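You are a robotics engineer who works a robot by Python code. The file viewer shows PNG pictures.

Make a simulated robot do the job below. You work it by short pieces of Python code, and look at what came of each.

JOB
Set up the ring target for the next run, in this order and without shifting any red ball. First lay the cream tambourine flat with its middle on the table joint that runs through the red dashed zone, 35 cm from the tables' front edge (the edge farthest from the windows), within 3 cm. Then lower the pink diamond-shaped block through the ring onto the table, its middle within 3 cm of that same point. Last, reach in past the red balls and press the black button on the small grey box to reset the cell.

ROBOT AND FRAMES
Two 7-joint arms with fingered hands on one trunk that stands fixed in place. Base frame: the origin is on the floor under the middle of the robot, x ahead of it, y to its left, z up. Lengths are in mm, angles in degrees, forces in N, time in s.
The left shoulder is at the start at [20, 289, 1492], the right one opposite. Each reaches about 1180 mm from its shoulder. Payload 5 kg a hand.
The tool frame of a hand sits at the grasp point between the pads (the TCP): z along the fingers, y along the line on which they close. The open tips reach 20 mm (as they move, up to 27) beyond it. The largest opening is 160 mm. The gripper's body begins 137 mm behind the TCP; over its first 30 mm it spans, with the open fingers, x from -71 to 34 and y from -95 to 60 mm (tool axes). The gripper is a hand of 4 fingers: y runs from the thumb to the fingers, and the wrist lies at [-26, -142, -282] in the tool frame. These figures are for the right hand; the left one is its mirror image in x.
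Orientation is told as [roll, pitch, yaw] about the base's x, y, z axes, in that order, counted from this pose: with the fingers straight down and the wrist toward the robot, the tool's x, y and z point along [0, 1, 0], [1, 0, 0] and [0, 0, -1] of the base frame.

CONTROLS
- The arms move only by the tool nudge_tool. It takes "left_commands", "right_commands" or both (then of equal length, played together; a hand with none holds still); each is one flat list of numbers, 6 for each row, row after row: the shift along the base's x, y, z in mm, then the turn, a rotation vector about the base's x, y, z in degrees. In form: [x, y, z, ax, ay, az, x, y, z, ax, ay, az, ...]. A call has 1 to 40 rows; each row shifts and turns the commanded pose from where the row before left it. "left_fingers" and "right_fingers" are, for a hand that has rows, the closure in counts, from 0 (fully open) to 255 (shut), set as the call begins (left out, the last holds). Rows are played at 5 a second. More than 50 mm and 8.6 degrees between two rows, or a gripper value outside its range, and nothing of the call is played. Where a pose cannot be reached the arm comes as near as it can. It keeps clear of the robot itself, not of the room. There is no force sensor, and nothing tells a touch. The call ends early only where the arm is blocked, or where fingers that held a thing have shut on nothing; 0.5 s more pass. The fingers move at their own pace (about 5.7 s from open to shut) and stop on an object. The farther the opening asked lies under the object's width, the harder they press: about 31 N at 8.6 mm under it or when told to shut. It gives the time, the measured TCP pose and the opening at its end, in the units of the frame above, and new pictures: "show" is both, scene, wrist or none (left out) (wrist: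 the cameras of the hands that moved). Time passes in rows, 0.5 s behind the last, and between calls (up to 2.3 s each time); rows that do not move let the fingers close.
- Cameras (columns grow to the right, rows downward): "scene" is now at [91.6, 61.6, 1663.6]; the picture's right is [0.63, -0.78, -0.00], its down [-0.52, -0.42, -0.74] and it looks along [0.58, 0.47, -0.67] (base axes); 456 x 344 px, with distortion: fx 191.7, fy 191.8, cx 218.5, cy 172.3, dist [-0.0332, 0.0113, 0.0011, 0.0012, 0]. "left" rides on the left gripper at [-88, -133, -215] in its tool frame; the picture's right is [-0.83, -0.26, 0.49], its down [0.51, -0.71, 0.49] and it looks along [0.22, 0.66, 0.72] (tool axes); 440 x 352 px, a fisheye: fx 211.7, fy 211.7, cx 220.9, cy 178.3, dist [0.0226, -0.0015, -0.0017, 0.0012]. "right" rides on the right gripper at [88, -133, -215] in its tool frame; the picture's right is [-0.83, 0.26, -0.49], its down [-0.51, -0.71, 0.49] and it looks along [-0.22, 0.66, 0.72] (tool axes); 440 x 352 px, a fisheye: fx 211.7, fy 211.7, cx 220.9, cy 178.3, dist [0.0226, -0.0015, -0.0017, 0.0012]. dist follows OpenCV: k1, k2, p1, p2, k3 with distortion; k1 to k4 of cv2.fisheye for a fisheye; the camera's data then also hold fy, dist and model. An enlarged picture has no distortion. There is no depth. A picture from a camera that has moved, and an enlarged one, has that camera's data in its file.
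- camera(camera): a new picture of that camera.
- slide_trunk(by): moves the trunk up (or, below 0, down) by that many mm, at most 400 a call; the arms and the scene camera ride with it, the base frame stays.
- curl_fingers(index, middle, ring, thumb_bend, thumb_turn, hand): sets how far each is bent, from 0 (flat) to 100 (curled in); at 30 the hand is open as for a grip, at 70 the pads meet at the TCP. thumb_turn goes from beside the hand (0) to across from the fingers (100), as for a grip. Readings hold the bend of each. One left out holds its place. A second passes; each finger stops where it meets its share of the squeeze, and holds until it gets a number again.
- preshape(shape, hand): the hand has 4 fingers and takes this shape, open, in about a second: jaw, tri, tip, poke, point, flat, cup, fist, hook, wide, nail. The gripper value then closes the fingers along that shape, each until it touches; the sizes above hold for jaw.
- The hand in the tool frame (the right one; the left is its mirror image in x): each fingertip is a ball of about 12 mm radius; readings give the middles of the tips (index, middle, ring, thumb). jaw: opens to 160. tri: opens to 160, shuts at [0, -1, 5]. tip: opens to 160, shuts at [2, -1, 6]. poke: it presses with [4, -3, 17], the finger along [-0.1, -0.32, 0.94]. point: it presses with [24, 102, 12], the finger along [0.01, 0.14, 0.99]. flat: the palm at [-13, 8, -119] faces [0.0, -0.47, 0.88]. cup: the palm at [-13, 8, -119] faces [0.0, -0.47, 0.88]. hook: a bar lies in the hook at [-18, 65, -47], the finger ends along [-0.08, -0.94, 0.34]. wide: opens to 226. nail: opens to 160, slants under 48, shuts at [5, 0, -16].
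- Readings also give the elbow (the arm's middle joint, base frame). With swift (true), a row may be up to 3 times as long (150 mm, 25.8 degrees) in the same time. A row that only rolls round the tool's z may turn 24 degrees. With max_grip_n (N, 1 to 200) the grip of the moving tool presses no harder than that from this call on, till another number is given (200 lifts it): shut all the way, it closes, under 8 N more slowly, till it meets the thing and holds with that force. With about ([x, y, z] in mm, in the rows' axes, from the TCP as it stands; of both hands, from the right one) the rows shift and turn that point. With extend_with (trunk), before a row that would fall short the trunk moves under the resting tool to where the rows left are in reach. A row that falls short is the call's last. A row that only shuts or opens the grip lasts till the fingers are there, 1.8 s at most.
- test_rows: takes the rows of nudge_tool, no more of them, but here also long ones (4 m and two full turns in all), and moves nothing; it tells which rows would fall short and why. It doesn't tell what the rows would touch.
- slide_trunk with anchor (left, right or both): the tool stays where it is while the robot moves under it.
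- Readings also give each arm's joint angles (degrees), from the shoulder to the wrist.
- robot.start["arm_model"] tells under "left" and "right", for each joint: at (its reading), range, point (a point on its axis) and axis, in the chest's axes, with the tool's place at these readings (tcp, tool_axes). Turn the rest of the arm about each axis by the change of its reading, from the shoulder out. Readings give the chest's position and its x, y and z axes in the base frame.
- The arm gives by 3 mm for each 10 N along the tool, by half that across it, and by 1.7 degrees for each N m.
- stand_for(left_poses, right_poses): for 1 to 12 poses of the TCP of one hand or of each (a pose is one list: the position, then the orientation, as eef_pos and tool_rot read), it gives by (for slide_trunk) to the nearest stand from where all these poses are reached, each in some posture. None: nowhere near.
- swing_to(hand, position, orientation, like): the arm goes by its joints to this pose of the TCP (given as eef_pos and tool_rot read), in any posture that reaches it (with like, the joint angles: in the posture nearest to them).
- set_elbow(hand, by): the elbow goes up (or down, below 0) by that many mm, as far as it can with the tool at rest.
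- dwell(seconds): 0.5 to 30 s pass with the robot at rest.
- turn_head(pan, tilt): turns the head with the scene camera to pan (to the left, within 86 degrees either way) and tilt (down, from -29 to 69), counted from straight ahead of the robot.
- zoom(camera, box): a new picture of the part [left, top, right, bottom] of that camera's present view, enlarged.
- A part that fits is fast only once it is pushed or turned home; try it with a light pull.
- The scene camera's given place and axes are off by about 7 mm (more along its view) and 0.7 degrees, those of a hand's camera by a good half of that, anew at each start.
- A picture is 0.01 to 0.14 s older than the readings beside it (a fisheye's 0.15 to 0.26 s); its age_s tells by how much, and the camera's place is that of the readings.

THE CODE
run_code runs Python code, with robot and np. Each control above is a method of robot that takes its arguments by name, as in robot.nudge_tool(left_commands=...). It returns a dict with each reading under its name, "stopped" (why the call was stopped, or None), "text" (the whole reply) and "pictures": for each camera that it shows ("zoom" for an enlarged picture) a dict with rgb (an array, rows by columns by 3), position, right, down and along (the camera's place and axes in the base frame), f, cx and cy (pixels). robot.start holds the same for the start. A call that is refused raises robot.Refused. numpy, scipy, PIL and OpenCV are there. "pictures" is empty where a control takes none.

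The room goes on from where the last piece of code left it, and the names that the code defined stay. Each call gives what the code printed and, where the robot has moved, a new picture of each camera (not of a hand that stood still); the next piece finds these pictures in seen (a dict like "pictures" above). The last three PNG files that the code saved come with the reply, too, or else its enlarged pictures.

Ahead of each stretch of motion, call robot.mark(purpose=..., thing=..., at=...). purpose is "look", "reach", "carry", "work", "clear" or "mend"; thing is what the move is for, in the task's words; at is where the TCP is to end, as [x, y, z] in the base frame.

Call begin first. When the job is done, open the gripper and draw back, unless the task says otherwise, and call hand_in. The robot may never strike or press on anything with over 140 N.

Request:
begin()

```text
The code runs in /workdir/runs/start0.
time_s: 0.0
left_eef_pos: [337.3, 496.9, 1042.7]
left_tool_rot: [0.0, 0.2, 0.0]
left_grip_width: 159.7
left_shape: jaw
left_bend: [30.0, 30.0, 30.0, 30.0, 97.0]
left_fingertips: [[-10.9, 91.0, 5.4], [19.1, 92.1, 6.2], [47.9, 93.0, 0.0], [-0.4, -92.9, 3.3]]
left_joint angles: [124.6, 22.5, -40.7, 144.8, -46.3, 66.9, 2.0]
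left_elbow: [366.6, 478.5, 1699.4]
right_eef_pos: [690.8, 51.6, 1103.5]
right_tool_rot: [0.1, 0.1, 0.1]
right_grip_width: 159.4
right_shape: jaw
right_bend: [30.0, 30.0, 30.0, 30.0, 97.0]
right_fingertips: [[11.1, 91.6, 5.2], [-19.5, 92.3, 6.1], [-47.6, 92.7, 0.1], [0.4, -93.5, 2.7]]
right_joint angles: [121.0, -5.0, 37.7, 98.8, 69.5, 40.9, -63.7]
right_elbow: [416.1, -227.7, 1698.0]
trunk travel left (down, up): [-494.0, 196.0]
chest position: [10.6, 4.3, 1491.3]
chest axes: [[1.0, 0.0004, -0.0068], [-0.0004, 1.0, -0.0032], [0.0068, 0.0032, 1.0]]
head pan, tilt: [38.8, 41.7]
at 0 s; pictures: scene, right, left
```

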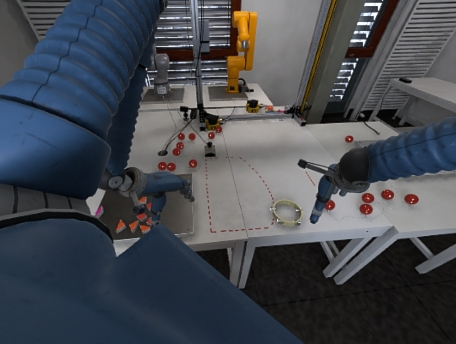

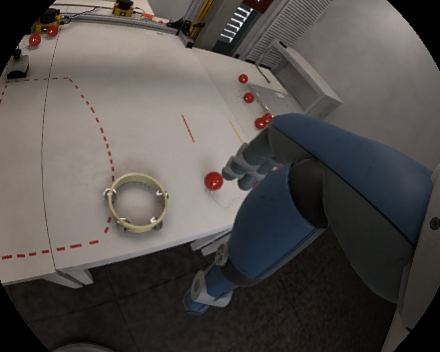

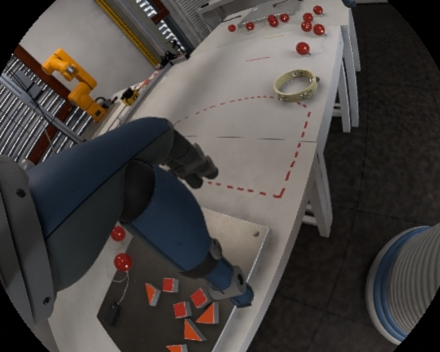

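```python
import numpy as np, cv2
from PIL import Image
print(robot.start.keys())
for k,v in robot.start['pictures'].items():
    print(k,{a:(b if a!='rgb' else b.shape) for a,b in v.items()})
print(robot.start['arm_model'])
z1=robot.zoom(camera='scene',box=[80,100,260,250])
z2=robot.zoom(camera='scene',box=[190,130,340,260])
z3=robot.zoom(camera='scene',box=[80,180,170,250])
for z in (z1,z2,z3):
    print({a:(b if a!='rgb' else b.shape) for a,b in z['pictures']['zoom'].items()})
```

```text
dict_keys(['stopped', 'text', 'time_s', 'left_eef_pos', 'left_tool_rot', 'left_grip_width', 'left_shape', 'left_bend', 'left_fingertips', 'left_joint angles', 'left_elbow', 'right_eef_pos', 'right_tool_rot', 'right_grip_width', 'right_shape', 'right_bend', 'right_fingertips', 'right_joint angles', 'right_elbow', 'trunk travel left (down, up)', 'chest position', 'chest axes', 'head pan, tilt', 'pictures', 'arm_model'])
scene {'position': array([  91.6,   61.6, 1663.6]), 'right': array([ 0.6268, -0.7792, -0.0018]), 'down': array([-0.5231, -0.4191, -0.7421]), 'along': array([ 0.5775,  0.4661, -0.6703]), 'f': 191.7, 'cx': 218.5, 'cy': 172.3, 'fy': 191.8, 'dist': array([-0.0332,  0.0113,  0.0011,  0.0012,  0.    ]), 'model': 'radial', 'age_s': 0.053, 'rgb': (344, 456, 3)}
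right {'position': array([ 557.8,  139.4, 1319.1]), 'right': array([ 0.2606, -0.8339,  0.4866]), 'down': array([-0.709 , -0.5074, -0.4898]), 'along': array([ 0.6554, -0.2173, -0.7233]), 'f': 211.7, 'cx': 220.9, 'cy': 178.3, 'fy': 211.7, 'dist': array([ 0.0226, -0.0015, -0.0017,  0.0012]), 'model': 'fisheye', 'age_s': 0.214, 'rgb': (352, 440, 3)}
left {'position': array([ 205.7,  410.8, 1258.8]), 'right': array([-0.2596, -0.8347, -0.4858]), 'down': array([-0.7086,  0.5064, -0.4914]), 'along': array([ 0.6561,  0.2167, -0.7229]), 'f': 211.7, 'cx': 220.9, 'cy': 178.3, 'fy': 211.7, 'dist': array([ 0.0226, -0.0015, -0.0017,  0.0012]), 'model': 'fisheye', 'age_s': 0.159, 'rgb': (352, 440, 3)}
{'left': {'at': [124.56, 22.53, -40.71, 144.82, -46.28, 66.86, 2.04], 'range': [[-66.0, 170.0], [-23.0, 147.0], [-147.0, 147.0], [2.0, 144.0], [-164.0, 164.0], [-115.0, 115.0], [-172.0, 172.0]], 'point': [[9.8, 203.5, 1.7], [9.8, 284.3, 1.9], [111.4, 335.5, 73.1], [356.3, 475.8, 212.7], [313.7, 505.4, 86.4], [177.1, 515.7, -158.6], [210.7, 515.9, -202.1]], 'axis': [[0.0, -1.0, -0.0032], [-0.5729, -0.0026, 0.8196], [-0.7571, -0.3815, -0.5304], [-0.6118, 0.6989, 0.3705], [0.4867, -0.0367, 0.8728], [-0.028, -0.9993, -0.0264], [-0.6116, -0.0038, 0.7912]], 'slides': [False, False, False, False, False, False, False], 'tcp': [323.0, 490.7, -438.9], 'tool_axes': [[-0.0002, 1.0, 0.0047], [0.9999, 0.0001, 0.0123], [0.0123, 0.0047, -0.9999]]}, 'right': {'at': [120.97, -4.97, 37.71, 98.79, 69.54, 40.89, -63.66], 'range': [[-66.0, 170.0], [-23.0, 147.0], [-147.0, 147.0], [2.0, 144.0], [-164.0, 164.0], [-115.0, 115.0], [-172.0, 172.0]], 'point': [[9.9, -213.0, 0.3], [9.9, -293.9, 0.1], [124.0, -282.5, 69.7], [403.0, -234.7, 207.8], [464.7, -150.4, 119.8], [529.9, 15.6, -96.9], [563.5, 15.9, -140.5]], 'axis':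 [[0.0, -1.0, -0.0032], [0.5204, 0.0027, -0.8539], [0.8507, 0.085, 0.5188], [-0.3769, 0.7866, 0.4892], [0.2321, 0.5915, -0.7722], [-0.7085, -0.4412, -0.5509], [0.6118, 0.0053, -0.791]], 'slides': [False, False, False, False, False, False, False], 'tcp': [675.8, 43.8, -376.9], 'tool_axes': [[-0.001, 1.0, 0.0059], [0.9999, 0.001, 0.0125], [0.0125, 0.0059, -0.9999]]}}
{'position': array([  91.6,   61.6, 1663.6]), 'right': array([ 0.6268, -0.7792, -0.0018]), 'down': array([-0.5231, -0.4191, -0.7421]), 'along': array([ 0.5775,  0.4661, -0.6703]), 'f': 435.0, 'cx': 341.2, 'cy': 167.5, 'age_s': 0.053, 'rgb': (347, 456, 3)}
{'position': array([  91.6,   61.6, 1663.6]), 'right': array([ 0.6268, -0.7792, -0.0018]), 'down': array([-0.5231, -0.4191, -0.7421]), 'along': array([ 0.5775,  0.4661, -0.6703]), 'f': 504.7, 'cx': 103.6, 'cy': 112.9, 'age_s': 0.053, 'rgb': (347, 456, 3)}
{'position': array([  91.6,   61.6, 1663.6]), 'right': array([ 0.6268, -0.7792, -0.0018]), 'down': array([-0.5231, -0.4191, -0.7421]), 'along': array([ 0.5775,  0.4661, -0.6703]), 'f': 932.5, 'cx': 690.1, 'cy': -37.4, 'age_s': 0.053, 'rgb': (347, 456, 3)}
at 0 s; pictures: 002_zoom.png, 003_zoom.png, 004_zoom.png
```

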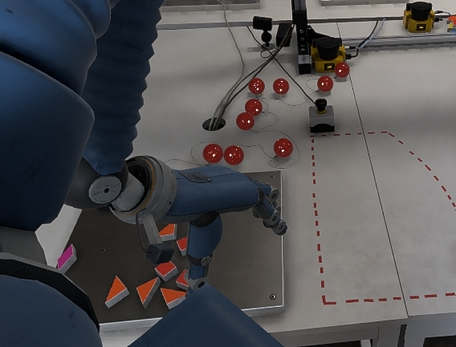

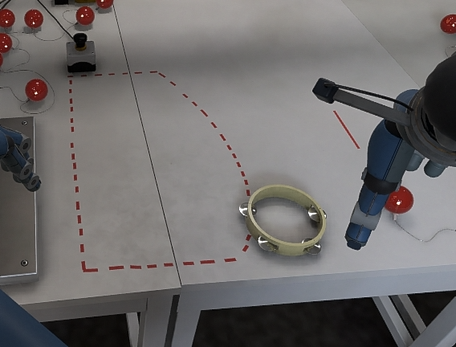

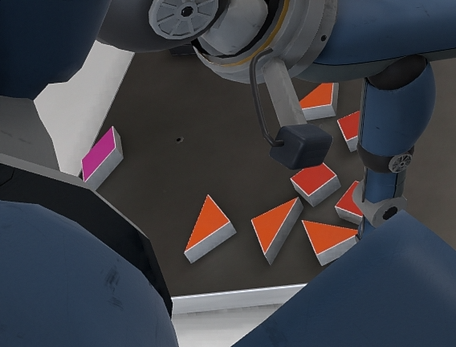

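```python
def zoom(cam,box,name=None,s=2):
    p=robot.zoom(camera=cam,box=list(box))['pictures']['zoom']
    if name:
        im=Image.fromarray(p['rgb']); im=im.resize((im.width*s,im.height*s),Image.LANCZOS); im.save(name)
    return p
def ray(p,u,v):
    m=p.get('model')
    if m=='fisheye':
        K=np.array([[p['f'],0,p['cx']],[0,p['fy'],p['cy']],[0,0,1]])
        x,y=cv2.fisheye.undistortPoints(np.array([[[u,v]]],float),K,np.array(p['dist'],float))[0,0]
    elif m=='radial':
        K=np.array([[p['f'],0,p['cx']],[0,p['fy'],p['cy']],[0,0,1]])
        x,y=cv2.undistortPoints(np.array([[[u,v]]],float),K,np.array(p['dist'],float))[0,0]
    else:
        x,y=(u-p['cx'])/p['f'],(v-p['cy'])/p['f']
    d=x*p['right']+y*p['down']+p['along']
    return np.array(p['position'],float),d/np.linalg.norm(d)
def onz(p,u,v,z):
    o,d=ray(p,u,v); return o+d*(z-o[2])/d[2]
def tri(*obs):
    A=np.zeros((3,3));b=np.zeros(3);rs=[]
    for p,u,v in obs:
        o,d=ray(p,u,v);M=np.eye(3)-np.outer(d,d);A+=M;b+=M@o;rs.append((o,M))
    X=np.linalg.solve(A,b)
    return X,[np.linalg.norm(M@(X-o)) for o,M in rs]
def proj(p,X):
    X=np.atleast_2d(np.array(X,float))-p['position']
    c=np.stack([X@p['right'],X@p['down'],X@p['along']],1)
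    m=p.get('model')
    if m:
        K=np.array([[p['f'],0,p['cx']],[0,p['fy'],p['cy']],[0,0,1]])
        if m=='fisheye': return cv2.fisheye.projectPoints(c[None],np.zeros(3),np.zeros(3),K,np.array(p['dist'],float))[0][0]
        return cv2.projectPoints(c,np.zeros(3),np.zeros(3),K,np.array(p['dist'],float))[0][:,0]
    return np.stack([c[:,0]/c[:,2]*p['f']+p['cx'],c[:,1]/c[:,2]*p['f']+p['cy']],1)
np.set_printoptions(precision=1,suppress=True)
sA=zoom('scene',[195,175,315,265],'a.png')
rA=zoom('right',[10,160,190,304],'b.png')
lA=zoom('left',[200,60,380,204],'c.png')
```

```text
at 0 s; pictures: a.png, b.png, c.png
```

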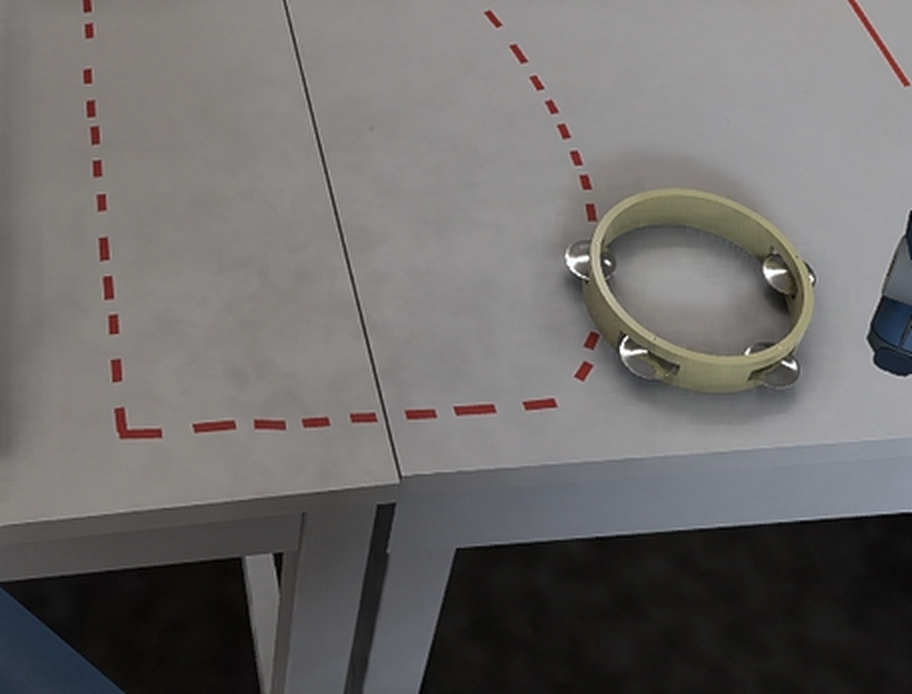

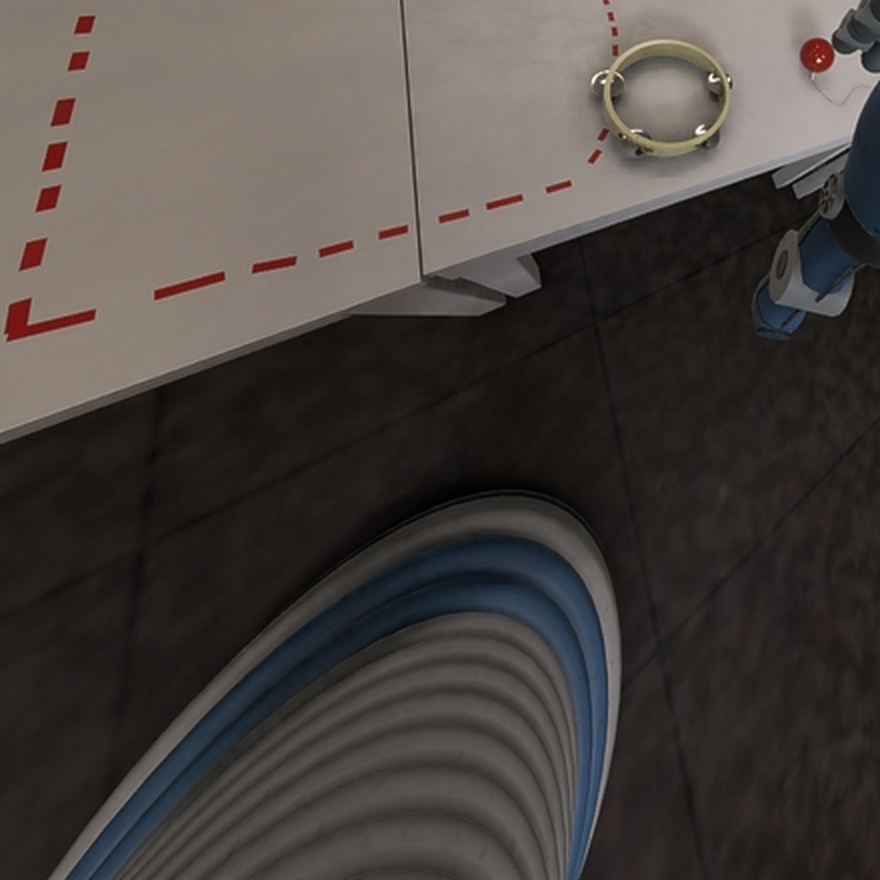

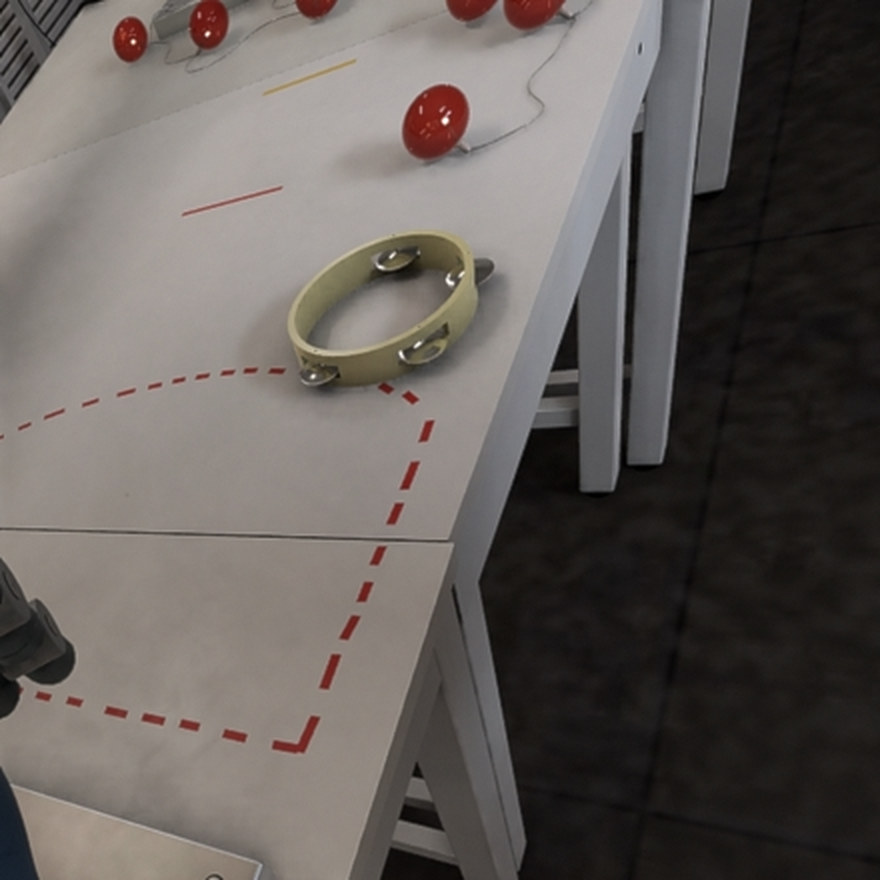

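```python
def h(u,v,s=2): return ((u+.5)/s-.5,(v+.5)/s-.5)
pts={'corner':[(123,433),(16,332),(300,747)],
'joint':[(400,480),(422,279),(450,541)],
'd1':[(214,427),(189,286),(330,671)],
'd4':[(363,418),(393,232),(378,556)],
'd5':[(421,414),(454,216),(395,514)],
'd7':[(540,404),(558,186),(427,431)],
'd8':[(583,372),(595,156),(411,398)]}
for k,(a,b,c) in pts.items():
    print(k,tri((sA,*h(*a)),(rA,*h(*b)),(lA,*h(*c))), tri((rA,*h(*b)),(lA,*h(*c)))[0],tri((sA,*h(*a)),(lA,*h(*c)))[0],tri((sA,*h(*a)),(rA,*h(*b)))[0])
rB=zoom('right',[95,165,180,240],'a.png')
sB=zoom('scene',[180,125,240,170],'b.png')
rC=zoom('right',[0,10,90,100],'c.png')
```

```text
corner (array([461.4, 417. , 810.8]), [np.float64(8.386728484576082), np.float64(4.283765469435085), np.float64(4.778382198324923)]) [460.  420.8 813.6] [477.3 421.7 780.2] [460.  410.4 819.4]
joint (array([549. , 258.2, 804.5]), [np.float64(8.49790681513206), np.float64(5.136573982663364), np.float64(5.781245450522729)]) [546.5 262.8 808.3] [565.1 255.9 782.2] [545.  252.9 816.1]
d1 (array([502.6, 373.9, 808.8]), [np.float64(8.703854874703325), np.float64(4.577784402369016), np.float64(5.1519595583338145)]) [500.8 378.  811.6] [519.6 376.2 780.6] [500.2 366.9 819.5]
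d4 (array([570.8, 301.5, 805.2]), [np.float64(8.673976654814098), np.float64(5.141367447868913), np.float64(4.755489736043399)]) [568.2 305.8 808.2] [587.8 300.2 782.1] [566.6 295.2 818.5]
d5 (array([597.6, 273. , 804.2]), [np.float64(8.676457920099699), np.float64(5.340114297129676), np.float64(4.7598489724308095)]) [594.6 277.4 807.4] [615.  270.8 782.4] [592.4 267.  818.9]
d7 (array([654.9, 214.6, 802.4]), [np.float64(8.489617729129872), np.float64(5.829594048677701), np.float64(3.9174048119989062)]) [651.  219.3 806.5] [671.4 210.5 784.4] [648.5 210.4 816.8]
d8 (array([698. , 203.2, 800. ]), [np.float64(7.582573915837758), np.float64(5.287581288653093), np.float64(3.7466459730300388)]) [694.  207.5 804.4] [713.  199.3 785. ] [691.2 199.7 812.6]
at 0 s; pictures: a.png, b.png, c.png
```

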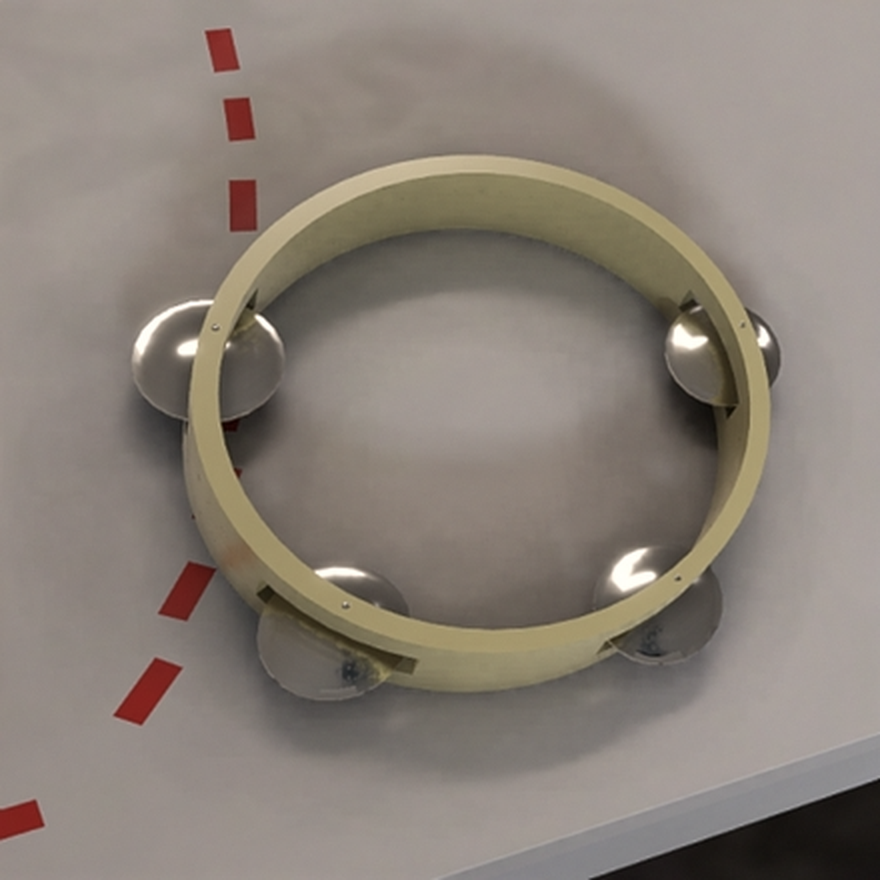

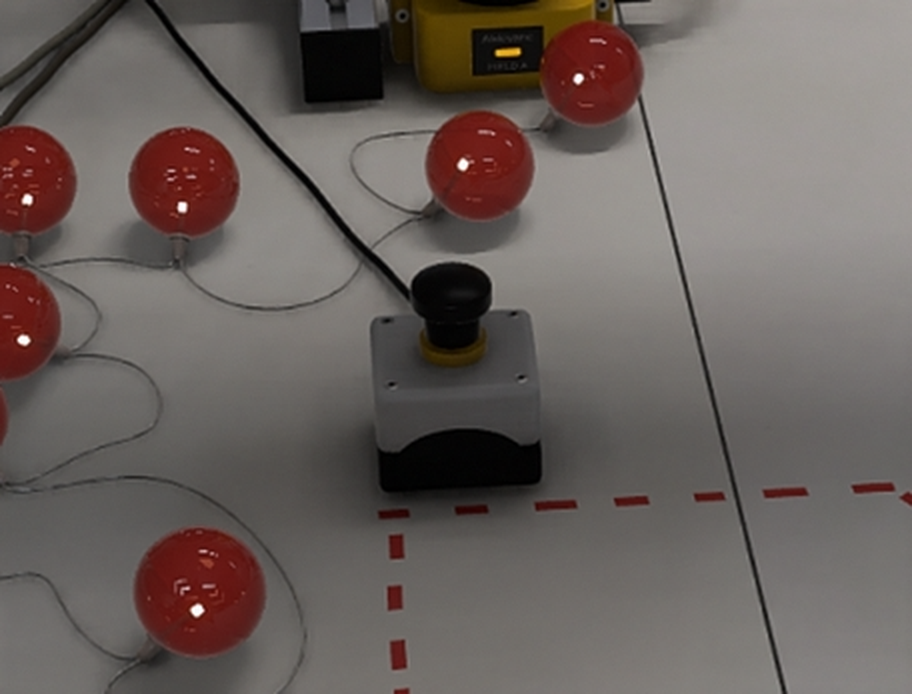

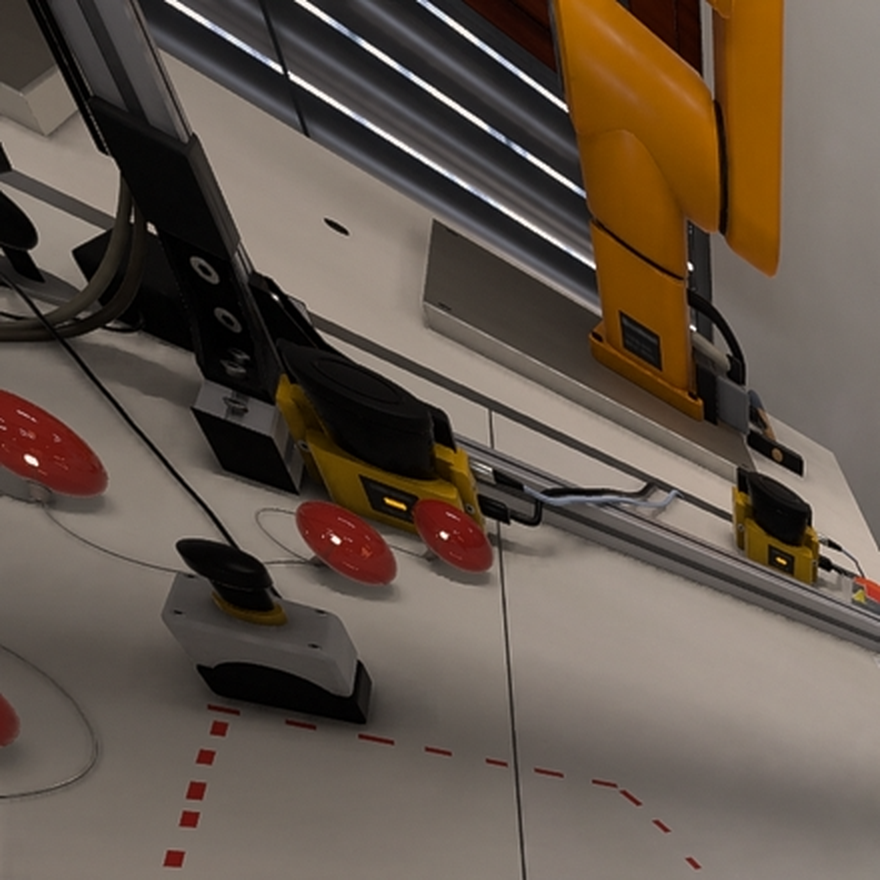

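```python
from scipy.spatial.transform import Rotation as Rot
from scipy.optimize import least_squares
def ortho(p,z,x0,x1,y0,y1,res=1.0):
    xs=np.arange(x1,x0,-res);ys=np.arange(y1,y0,-res)
    X,Y=np.meshgrid(xs,ys,indexing='ij')
    P=np.stack([X.ravel(),Y.ravel(),np.full(X.size,z)],1)
    uv=proj(p,P).reshape(X.shape+(2,)).astype(np.float32)
    return cv2.remap(p['rgb'],uv[...,0],uv[...,1],cv2.INTER_CUBIC)
def dashes(p,z=805):
    im=p['rgb'].astype(float)
    red=(im[...,0]-(im[...,1]+im[...,2])/2)/(im.sum(2)/3+20)
    m=(red>0.3).astype(np.uint8)
    n,lab,st,cen=cv2.connectedComponentsWithStats(m)
    out=[]
    for i in range(1,n):
        x,y,w,hh,a=st[i]
        if a<4 or x<2 or y<2 or x+w>m.shape[1]-2 or y+hh>m.shape[0]-2: continue
        mm=cv2.dilate((lab==i).astype(np.uint8),np.ones((3,3)))>0
        ww=np.clip(red-0.12,0,0.6)*mm
        vv,uu=np.nonzero(mm); c=(np.sum(uu*ww[mm])/ww.sum(),np.sum(vv*ww[mm])/ww.sum())
        P=onz(p,*c,z); ar=np.linalg.norm(np.cross(onz(p,c[0]+1,c[1],z)-P,onz(p,c[0],c[1]+1,z)-P))*a
        if ar<600 and ar>30: out.append((c,P,ar))
    return out
S0=robot.start['pictures']
views={'scene':[zoom('scene',b) for b in ([198,148,268,200],[198,190,280,245])],
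'right':[zoom('right',b) for b in ([0,60,90,130],[50,70,140,160],[0,180,130,290],[60,130,150,210])],
'left':[zoom('left',b) for b in ([160,70,260,160],[230,60,330,150],[200,120,320,215])]}
DD={}
for c,vs in views.items():
    DD[c]=[]
    for p in vs:
        for cc,P,ar in dashes(p):
            DD[c].append((p,cc,P,ar))
im=np.full((900,900,3),255,np.uint8)
for c,col in zip(DD,[(255,0,0),(0,160,0),(0,0,255)]):
    for p,cc,P,ar in DD[c]:
        cv2.circle(im,(int(1000-P[1]),int(1200-P[0])),3,col,-1)
Image.fromarray(im).save('a.png')
Image.fromarray(ortho(S0['scene'],805,0,1500,-300,1400,1.6)).save('b.png')
```

```text
at 0 s; pictures: a.png, b.png
```

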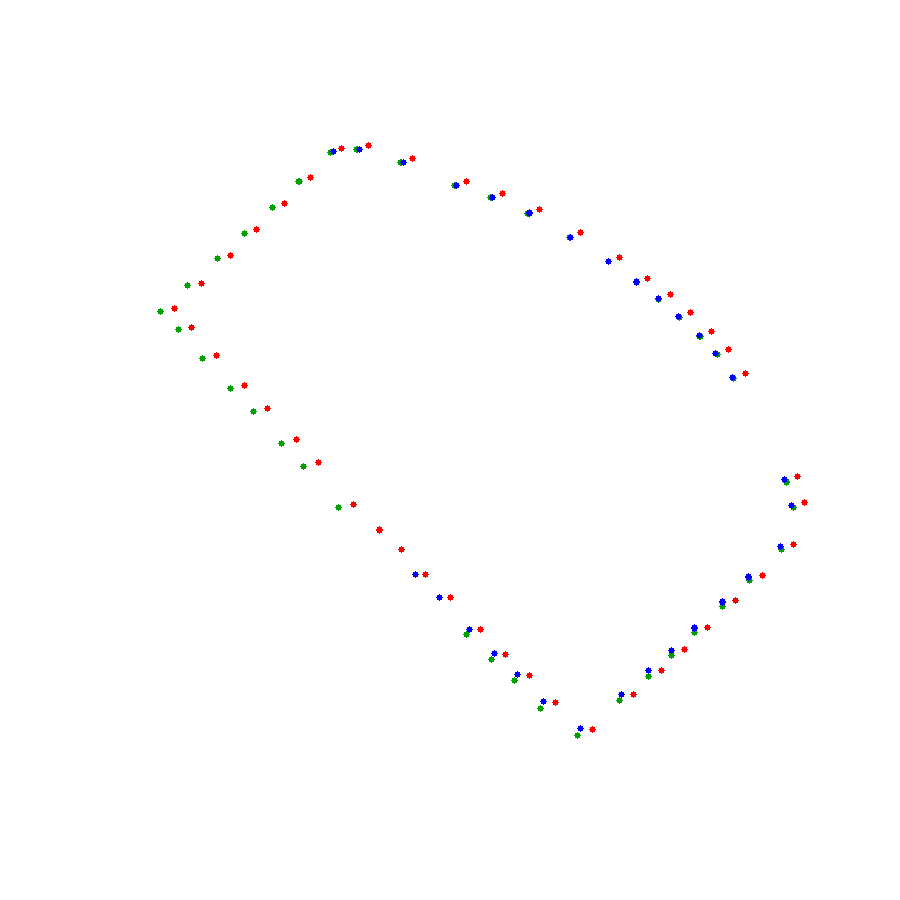

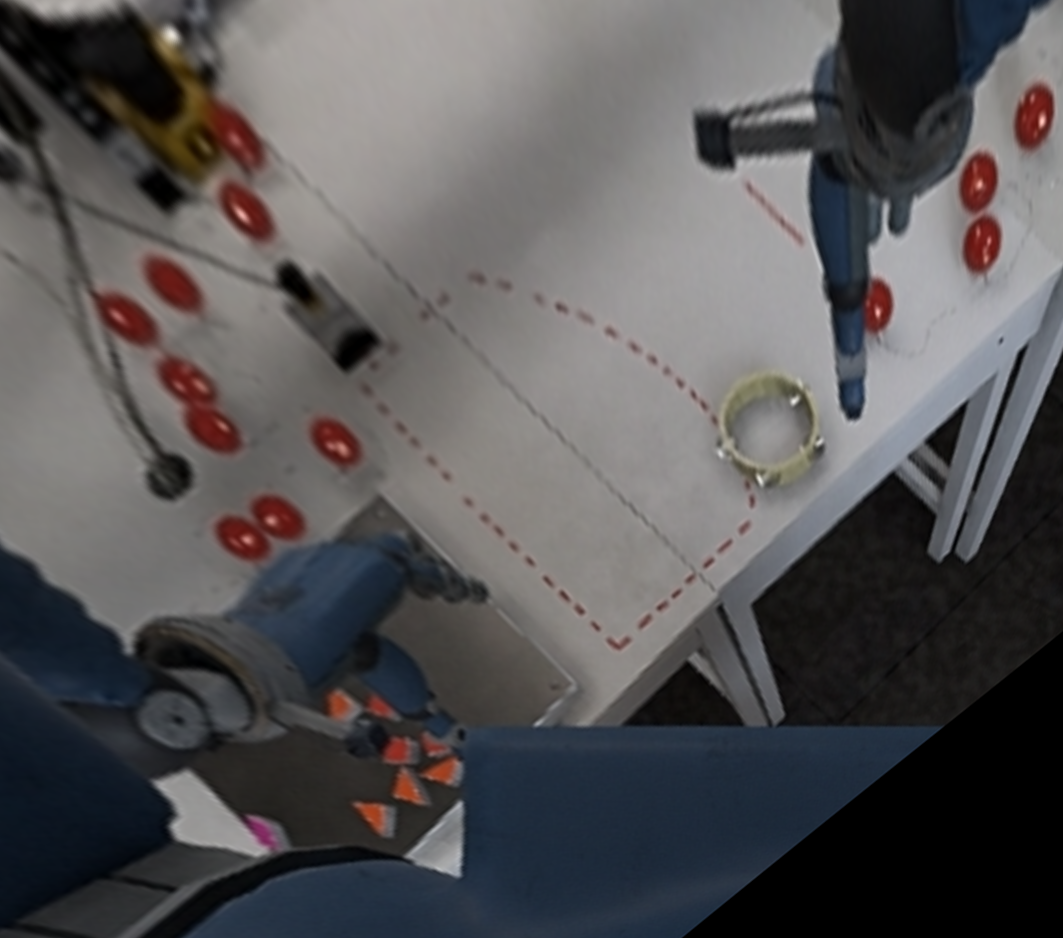

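```python
def axes(p): return np.stack([p['right'],p['down'],p['along']],1)
CAL={c:np.zeros(6) for c in ('scene','left','right')}
def tag(p,cam,main):
    p=dict(p);p['cam']=cam;p['R0']=axes(main);p['raw']=(np.array(p['position'],float),axes(p));return p
def cor(p,cal=None):
    c=(cal or CAL)[p['cam']];q=dict(p);pos,A=p['raw']
    A=Rot.from_rotvec(p['R0']@np.radians(c[3:])).as_matrix()@A
    q['position']=pos+p['R0']@c[:3];q['right'],q['down'],q['along']=A.T
    return q
ref=[]
for p,cc,P,ar in DD['scene']:
    Q=P+np.array([-3,12,0])
    if all(np.linalg.norm(Q-r)>8 for r in ref): ref.append(Q)
ref=np.array(ref)
OBS=[]
for c in DD:
    for p,cc,P,ar in DD[c]:
        Q=P+(np.array([-3,12,0]) if c=='scene' else 0)
        d=np.linalg.norm(ref-Q,axis=1);i=d.argmin()
        if d[i]<9: OBS.append((tag(p,c,S0[c]),cc,i))
def ba():
    global CAL,ZT,ref
    cams=list(CAL)
    def un(x): return {c:x[6*i:6*i+6] for i,c in enumerate(cams)},x[18],x[19:].reshape(-1,2)
    def f(x):
        cal,z,P=un(x);r=[]
        for p,cc,i in OBS:
            o,d=ray(cor(p,cal),*cc);v=np.r_[P[i],z]-o;v/=np.linalg.norm(v);r+=list((v-d)/0.0012)
        for c in cams:
            s=1 if c=='scene' else .55
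            r+=list(cal[c]/(np.array([4,4,6,.45,.45,.45])*s))
        return np.array(r)
    x0=np.r_[np.concatenate([CAL[c] for c in cams]),805,ref[:,:2].ravel()]
    s=least_squares(f,x0,loss='soft_l1',f_scale=2.)
    CAL,ZT,P=un(s.x);ref=np.c_[P,np.full(len(P),ZT)]
    cov=np.linalg.inv(s.jac.T@s.jac)
    print({c:np.round(v,2).tolist() for c,v in CAL.items()},ZT,np.sqrt(np.diag(cov))[18:23],np.std(s.fun))
ba()
def Z(cam,box,name=None,s=2):
    main=robot.camera(camera=cam)['pictures'][cam]
    return cor(tag(zoom(cam,box,name,s),cam,main))
sA,sB=[cor(tag(p,'scene',S0['scene'])) for p in (sA,sB)]
rA,rB,rC=[cor(tag(p,'right',S0['right'])) for p in (rA,rB,rC)]
lA=cor(tag(lA,'left',S0['left']))
for k,(a,b,c) in pts.items():
    print(k,tri((sA,*h(*a)),(rA,*h(*b)),(lA,*h(*c))))
print('joint',onz(sA,*h(286,0),ZT),onz(sB,*h(738,495),ZT),onz(rC,*h(516,766),ZT),onz(lA,*h(0,528),ZT),onz(rA,*h(402,0),ZT))
print('edge',onz(sA,*h(0,525),ZT),onz(sA,*h(398,483),ZT),onz(sA,*h(403,476),ZT),onz(sA,*h(900,437),ZT))
print('screws')
for a,b in [((391,384),(179,611)),((522,377),(318,644)),((513,314),(321,612))]:
    print(tri((sB,*h(*a)),(rC,*h(*b))))
print('button',tri((sB,*h(451,287)),(rC,*h(222,560))))
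sC=Z('scene',[262,190,312,232],'a.png')
lC=Z('left',[268,60,328,112],'b.png')
sD=Z('scene',[85,195,125,226],'c.png')
```

```text
{'scene': [-5.63, -3.44, 5.54, 0.03, -0.06, 0.16], 'left': [0.39, -0.33, -4.26, 0.07, 0.06, -0.13], 'right': [0.37, 0.53, 5.1, 0.26, 0.12, 0.01]} 805.4351564810217 [5.2 7.6 4.8 7.3 5. ] 0.18328580337179814
corner (array([464.2, 419.5, 806.6]), [np.float64(0.3272411806999586), np.float64(0.0892106936991059), np.float64(0.26752527808389837)])
joint (array([550.7, 259.4, 804.7]), [np.float64(0.5333922640581503), np.float64(0.8621963117579435), np.float64(1.17234231336975)])
d1 (array([505.3, 375.8, 805.9]), [np.float64(0.23839159350234626), np.float64(0.26384652809917886), np.float64(0.49606832924695377)])
d4 (array([572.8, 302.7, 804.7]), [np.float64(0.0945782613526341), np.float64(0.06754498935168754), np.float64(0.15163655721979405)])
d5 (array([599.2, 274.1, 804.8]), [np.float64(0.17306609162539702), np.float64(0.23104970522878648), np.float64(0.2271412857305501)])
d7 (array([655.2, 215.9, 805.3]), [np.float64(0.23030620527954787), np.float64(0.5725479314486932), np.float64(0.3628366288975539)])
d8 (array([697.4, 204.5, 803.9]), [np.float64(0.8042977335321628), np.float64(0.5401106222121935), np.float64(0.4122206394264731)])
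joint [874.5 581.5 805.4] [1005.9  713.5  805.4] [1005.5  714.4  805.4] [865.2 573.9 805.4] [758.7 466.3 805.4]
edge [367.3 438.8 805.4] [547.2 259.2 805.4] [553.3 259.3 805.4] [780.4  19.3 805.4]
screws
(array([911.2, 849.3, 864.2]), [np.float64(0.5267953200527019), np.float64(0.5267953200526124)])
(array([955.9, 805.8, 863.4]), [np.float64(1.2738954753760185), np.float64(1.273895475375602)])
(array([990.5, 840.6, 864.6]), [np.float64(0.11262439432894637), np.float64(0.11262439432904806)])
button (array([949.2, 843.2, 900. ]), [np.float64(0.564032681272019), np.float64(0.5640326812719338)])
at 0 s; pictures: a.png, b.png, c.png
```

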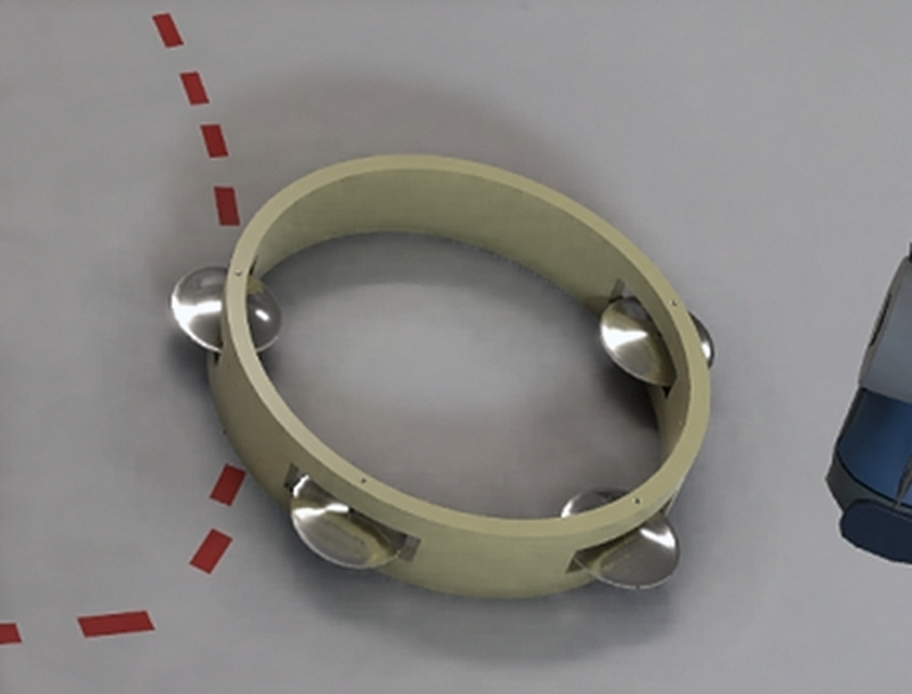

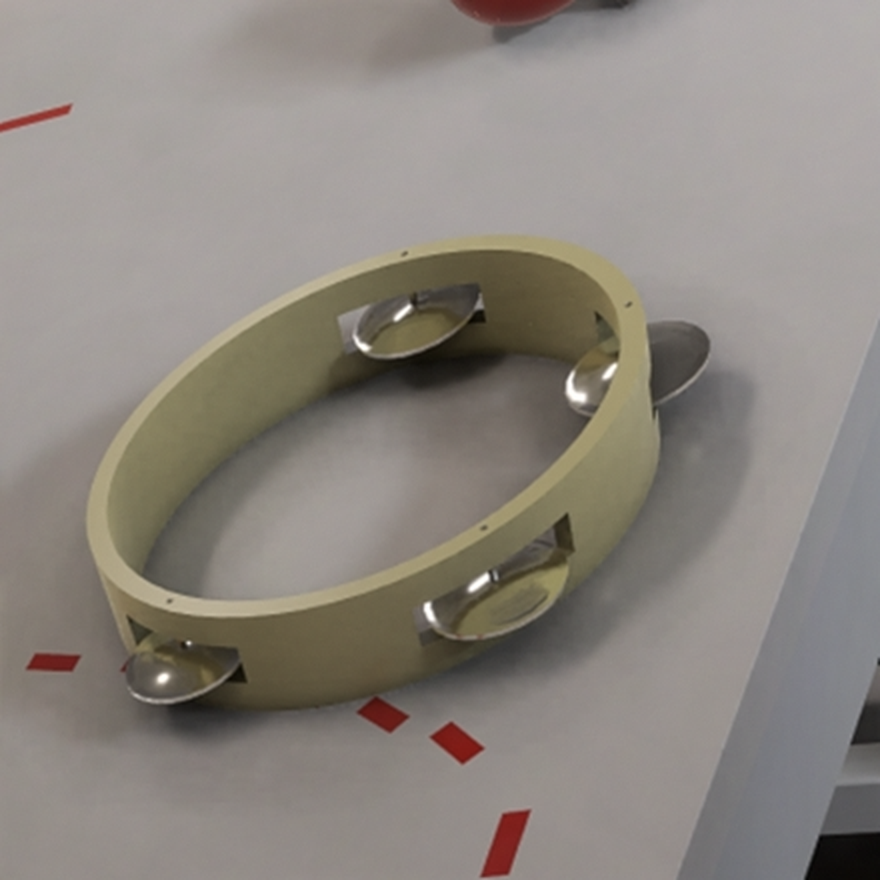

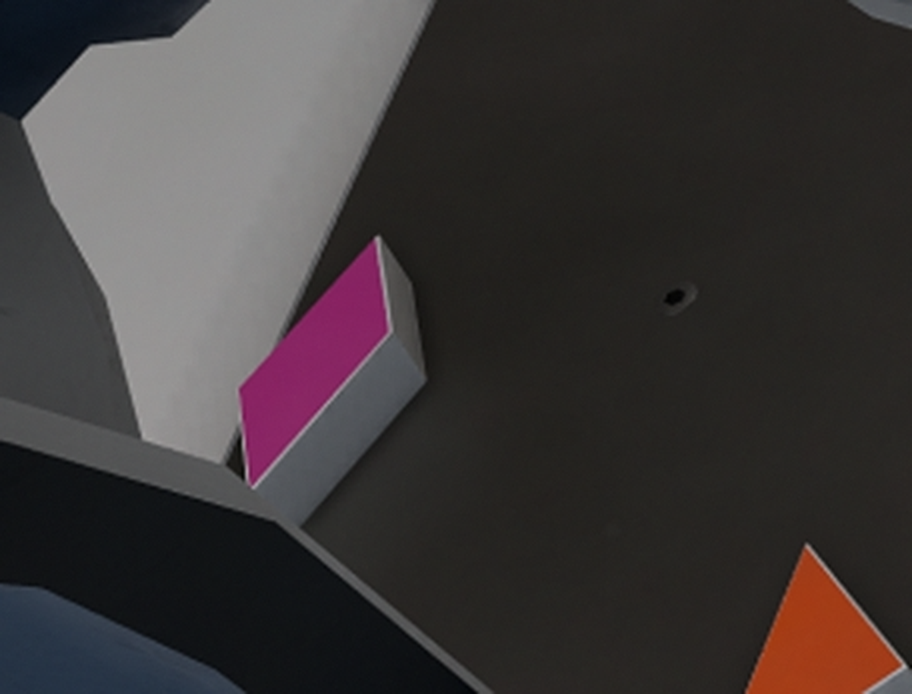

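```python
pins=[]
for a,b,c in [((238,272),(215,327),(170,601)),((363,481),(345,606),(483,527)),((637,501),(678,579),(628,304)),((674,302),(743,325),(404,254))]:
    X,e=tri((sC,*h(*a)),(rB,*h(*b)),(lC,*h(*c)));print(X,np.array(e));pins.append(X)
pins=np.array(pins);zt=pins[:,2].mean()
def circ(P):
    P=np.array(P)[:,:2];A=np.c_[2*P,np.ones(len(P))];s=np.linalg.lstsq(A,(P**2).sum(1),rcond=None)[0]
    return s[:2],np.sqrt(s[2]+s[:2]@s[:2])
print(circ(pins))
print('outer',circ([onz(rB,*h(*q),zt) for q in [(470,154),(190,390),(770,430),(490,649),(260,232),(690,236)]]))
print('inner',circ([onz(rB,*h(*q),zt) for q in [(470,173),(218,390),(749,430),(490,629)]]))
c,_=circ(pins);print('pin angles',np.degrees(np.arctan2(pins[:,1]-c[1],pins[:,0]-c[0])))
lD=Z('left',[90,200,280,352],'a.png')
sE=Z('scene',[90,160,210,250],'b.png')
sF=Z('scene',[140,10,300,170],'c.png')
```

```text
[774.1 240.7 838.5] [0.1 0.1 0.1]
[725.  174.2 838.7] [0.4 0.1 0.4]
[770.6 105.5 838.7] [0.3 0.2 0.4]
[851.  124.9 838.5] [0.  0.2 0.2]
(array([797. , 172.5]), np.float64(71.98025864404913))
outer (array([797.3, 172.8]), np.float64(74.83074372194146))
inner (array([796.7, 172.5]), np.float64(68.69553485505386))
pin angles [ 108.6  178.6 -111.5  -41.3]
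at 0 s; pictures: a.png, b.png, c.png
```

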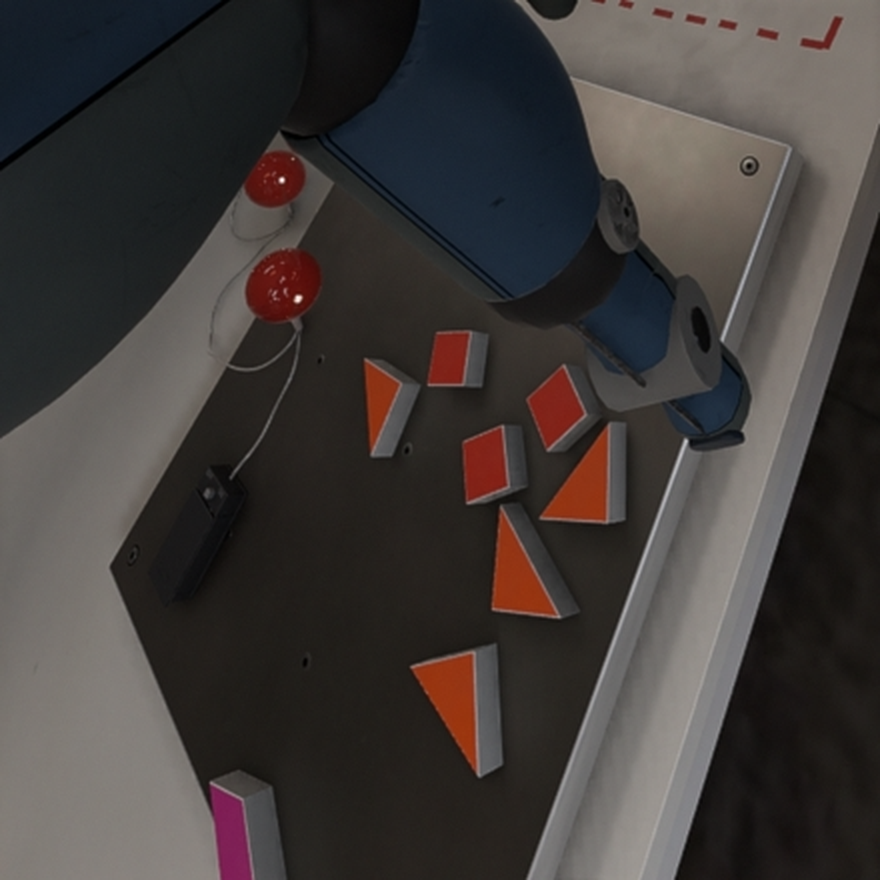

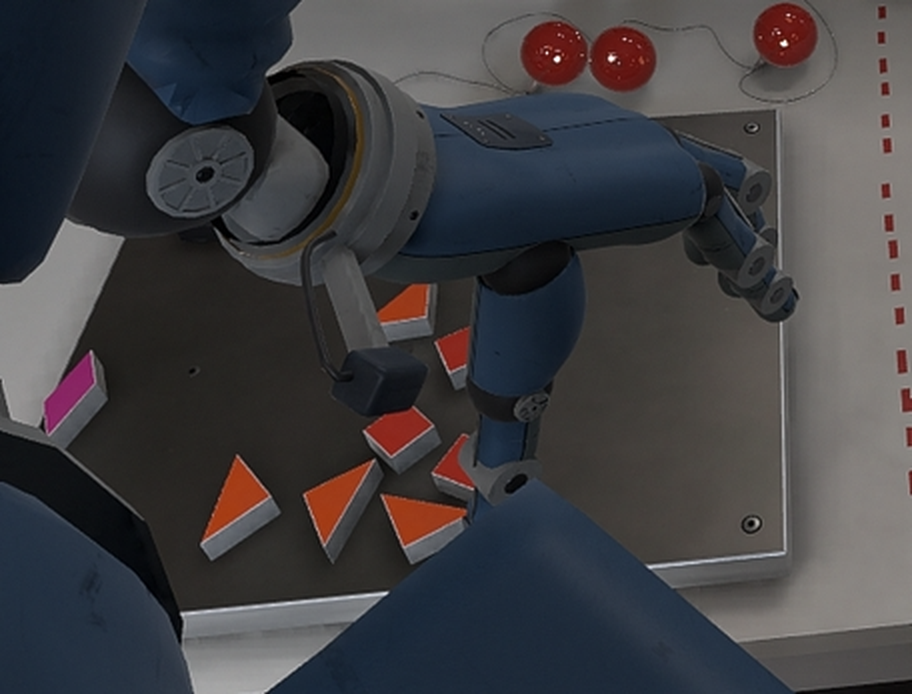

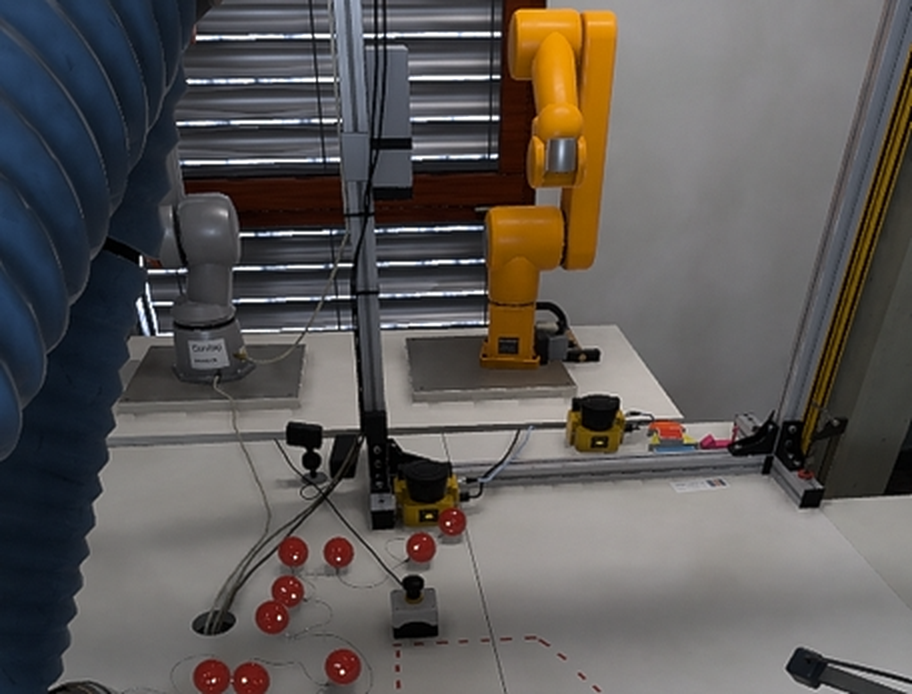

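```python
for a,b in [((378,237),(210,785)),((391,332),(243,798)),((426,378),(273,787)),((411,285),(239,770))]:
    print(tri((sD,*h(*a)),(lD,*h(*b))))
print('hole',tri((sD,*h(678,298)),(lD,*h(306,661))), tri((sE,*h(751,523)),(lD,*h(749,165))))
print('tri',tri((sE,*h(237,456)),(lD,*h(411,665))),tri((sE,*h(271,497)),(lD,*h(475,651))),tri((sE,*h(200,544)),(lD,*h(479,777))))
lE=Z('left',[110,310,190,352],'a.png')
sG=Z('scene',[245,95,285,125],'b.png')
sH=Z('scene',[198,136,224,160],'c.png')
```

```text
(array([191.7, 962.1, 850.7]), [np.float64(0.6284014933573829), np.float64(0.6284014933573044)])
(array([180.9, 939.1, 844.6]), [np.float64(0.08024012387070258), np.float64(0.08024012387082266)])
(array([180.7, 936.9, 826.7]), [np.float64(1.0367705920335915), np.float64(1.0367705920335812)])
(array([192.9, 968.8, 825.9]), [np.float64(0.2362790591640094), np.float64(0.23627905916389375)])
hole (array([232.3, 915.2, 824.2]), [np.float64(0.1528788354512217), np.float64(0.15287883545117223)]) (array([393.1, 502.9, 837.5]), [np.float64(0.07610314244458613), np.float64(0.07610314244457729)])
tri (array([211.3, 809.7, 839.9]), [np.float64(0.051829481476453186), np.float64(0.0518294814762557)]) (array([207.1, 755.4, 848.1]), [np.float64(0.45053087141206366), np.float64(0.4505308714119361)]) (array([160. , 758.1, 849.5]), [np.float64(0.729010622525175), np.float64(0.7290106225249917)])
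at 0 s; pictures: a.png, b.png, c.png
```

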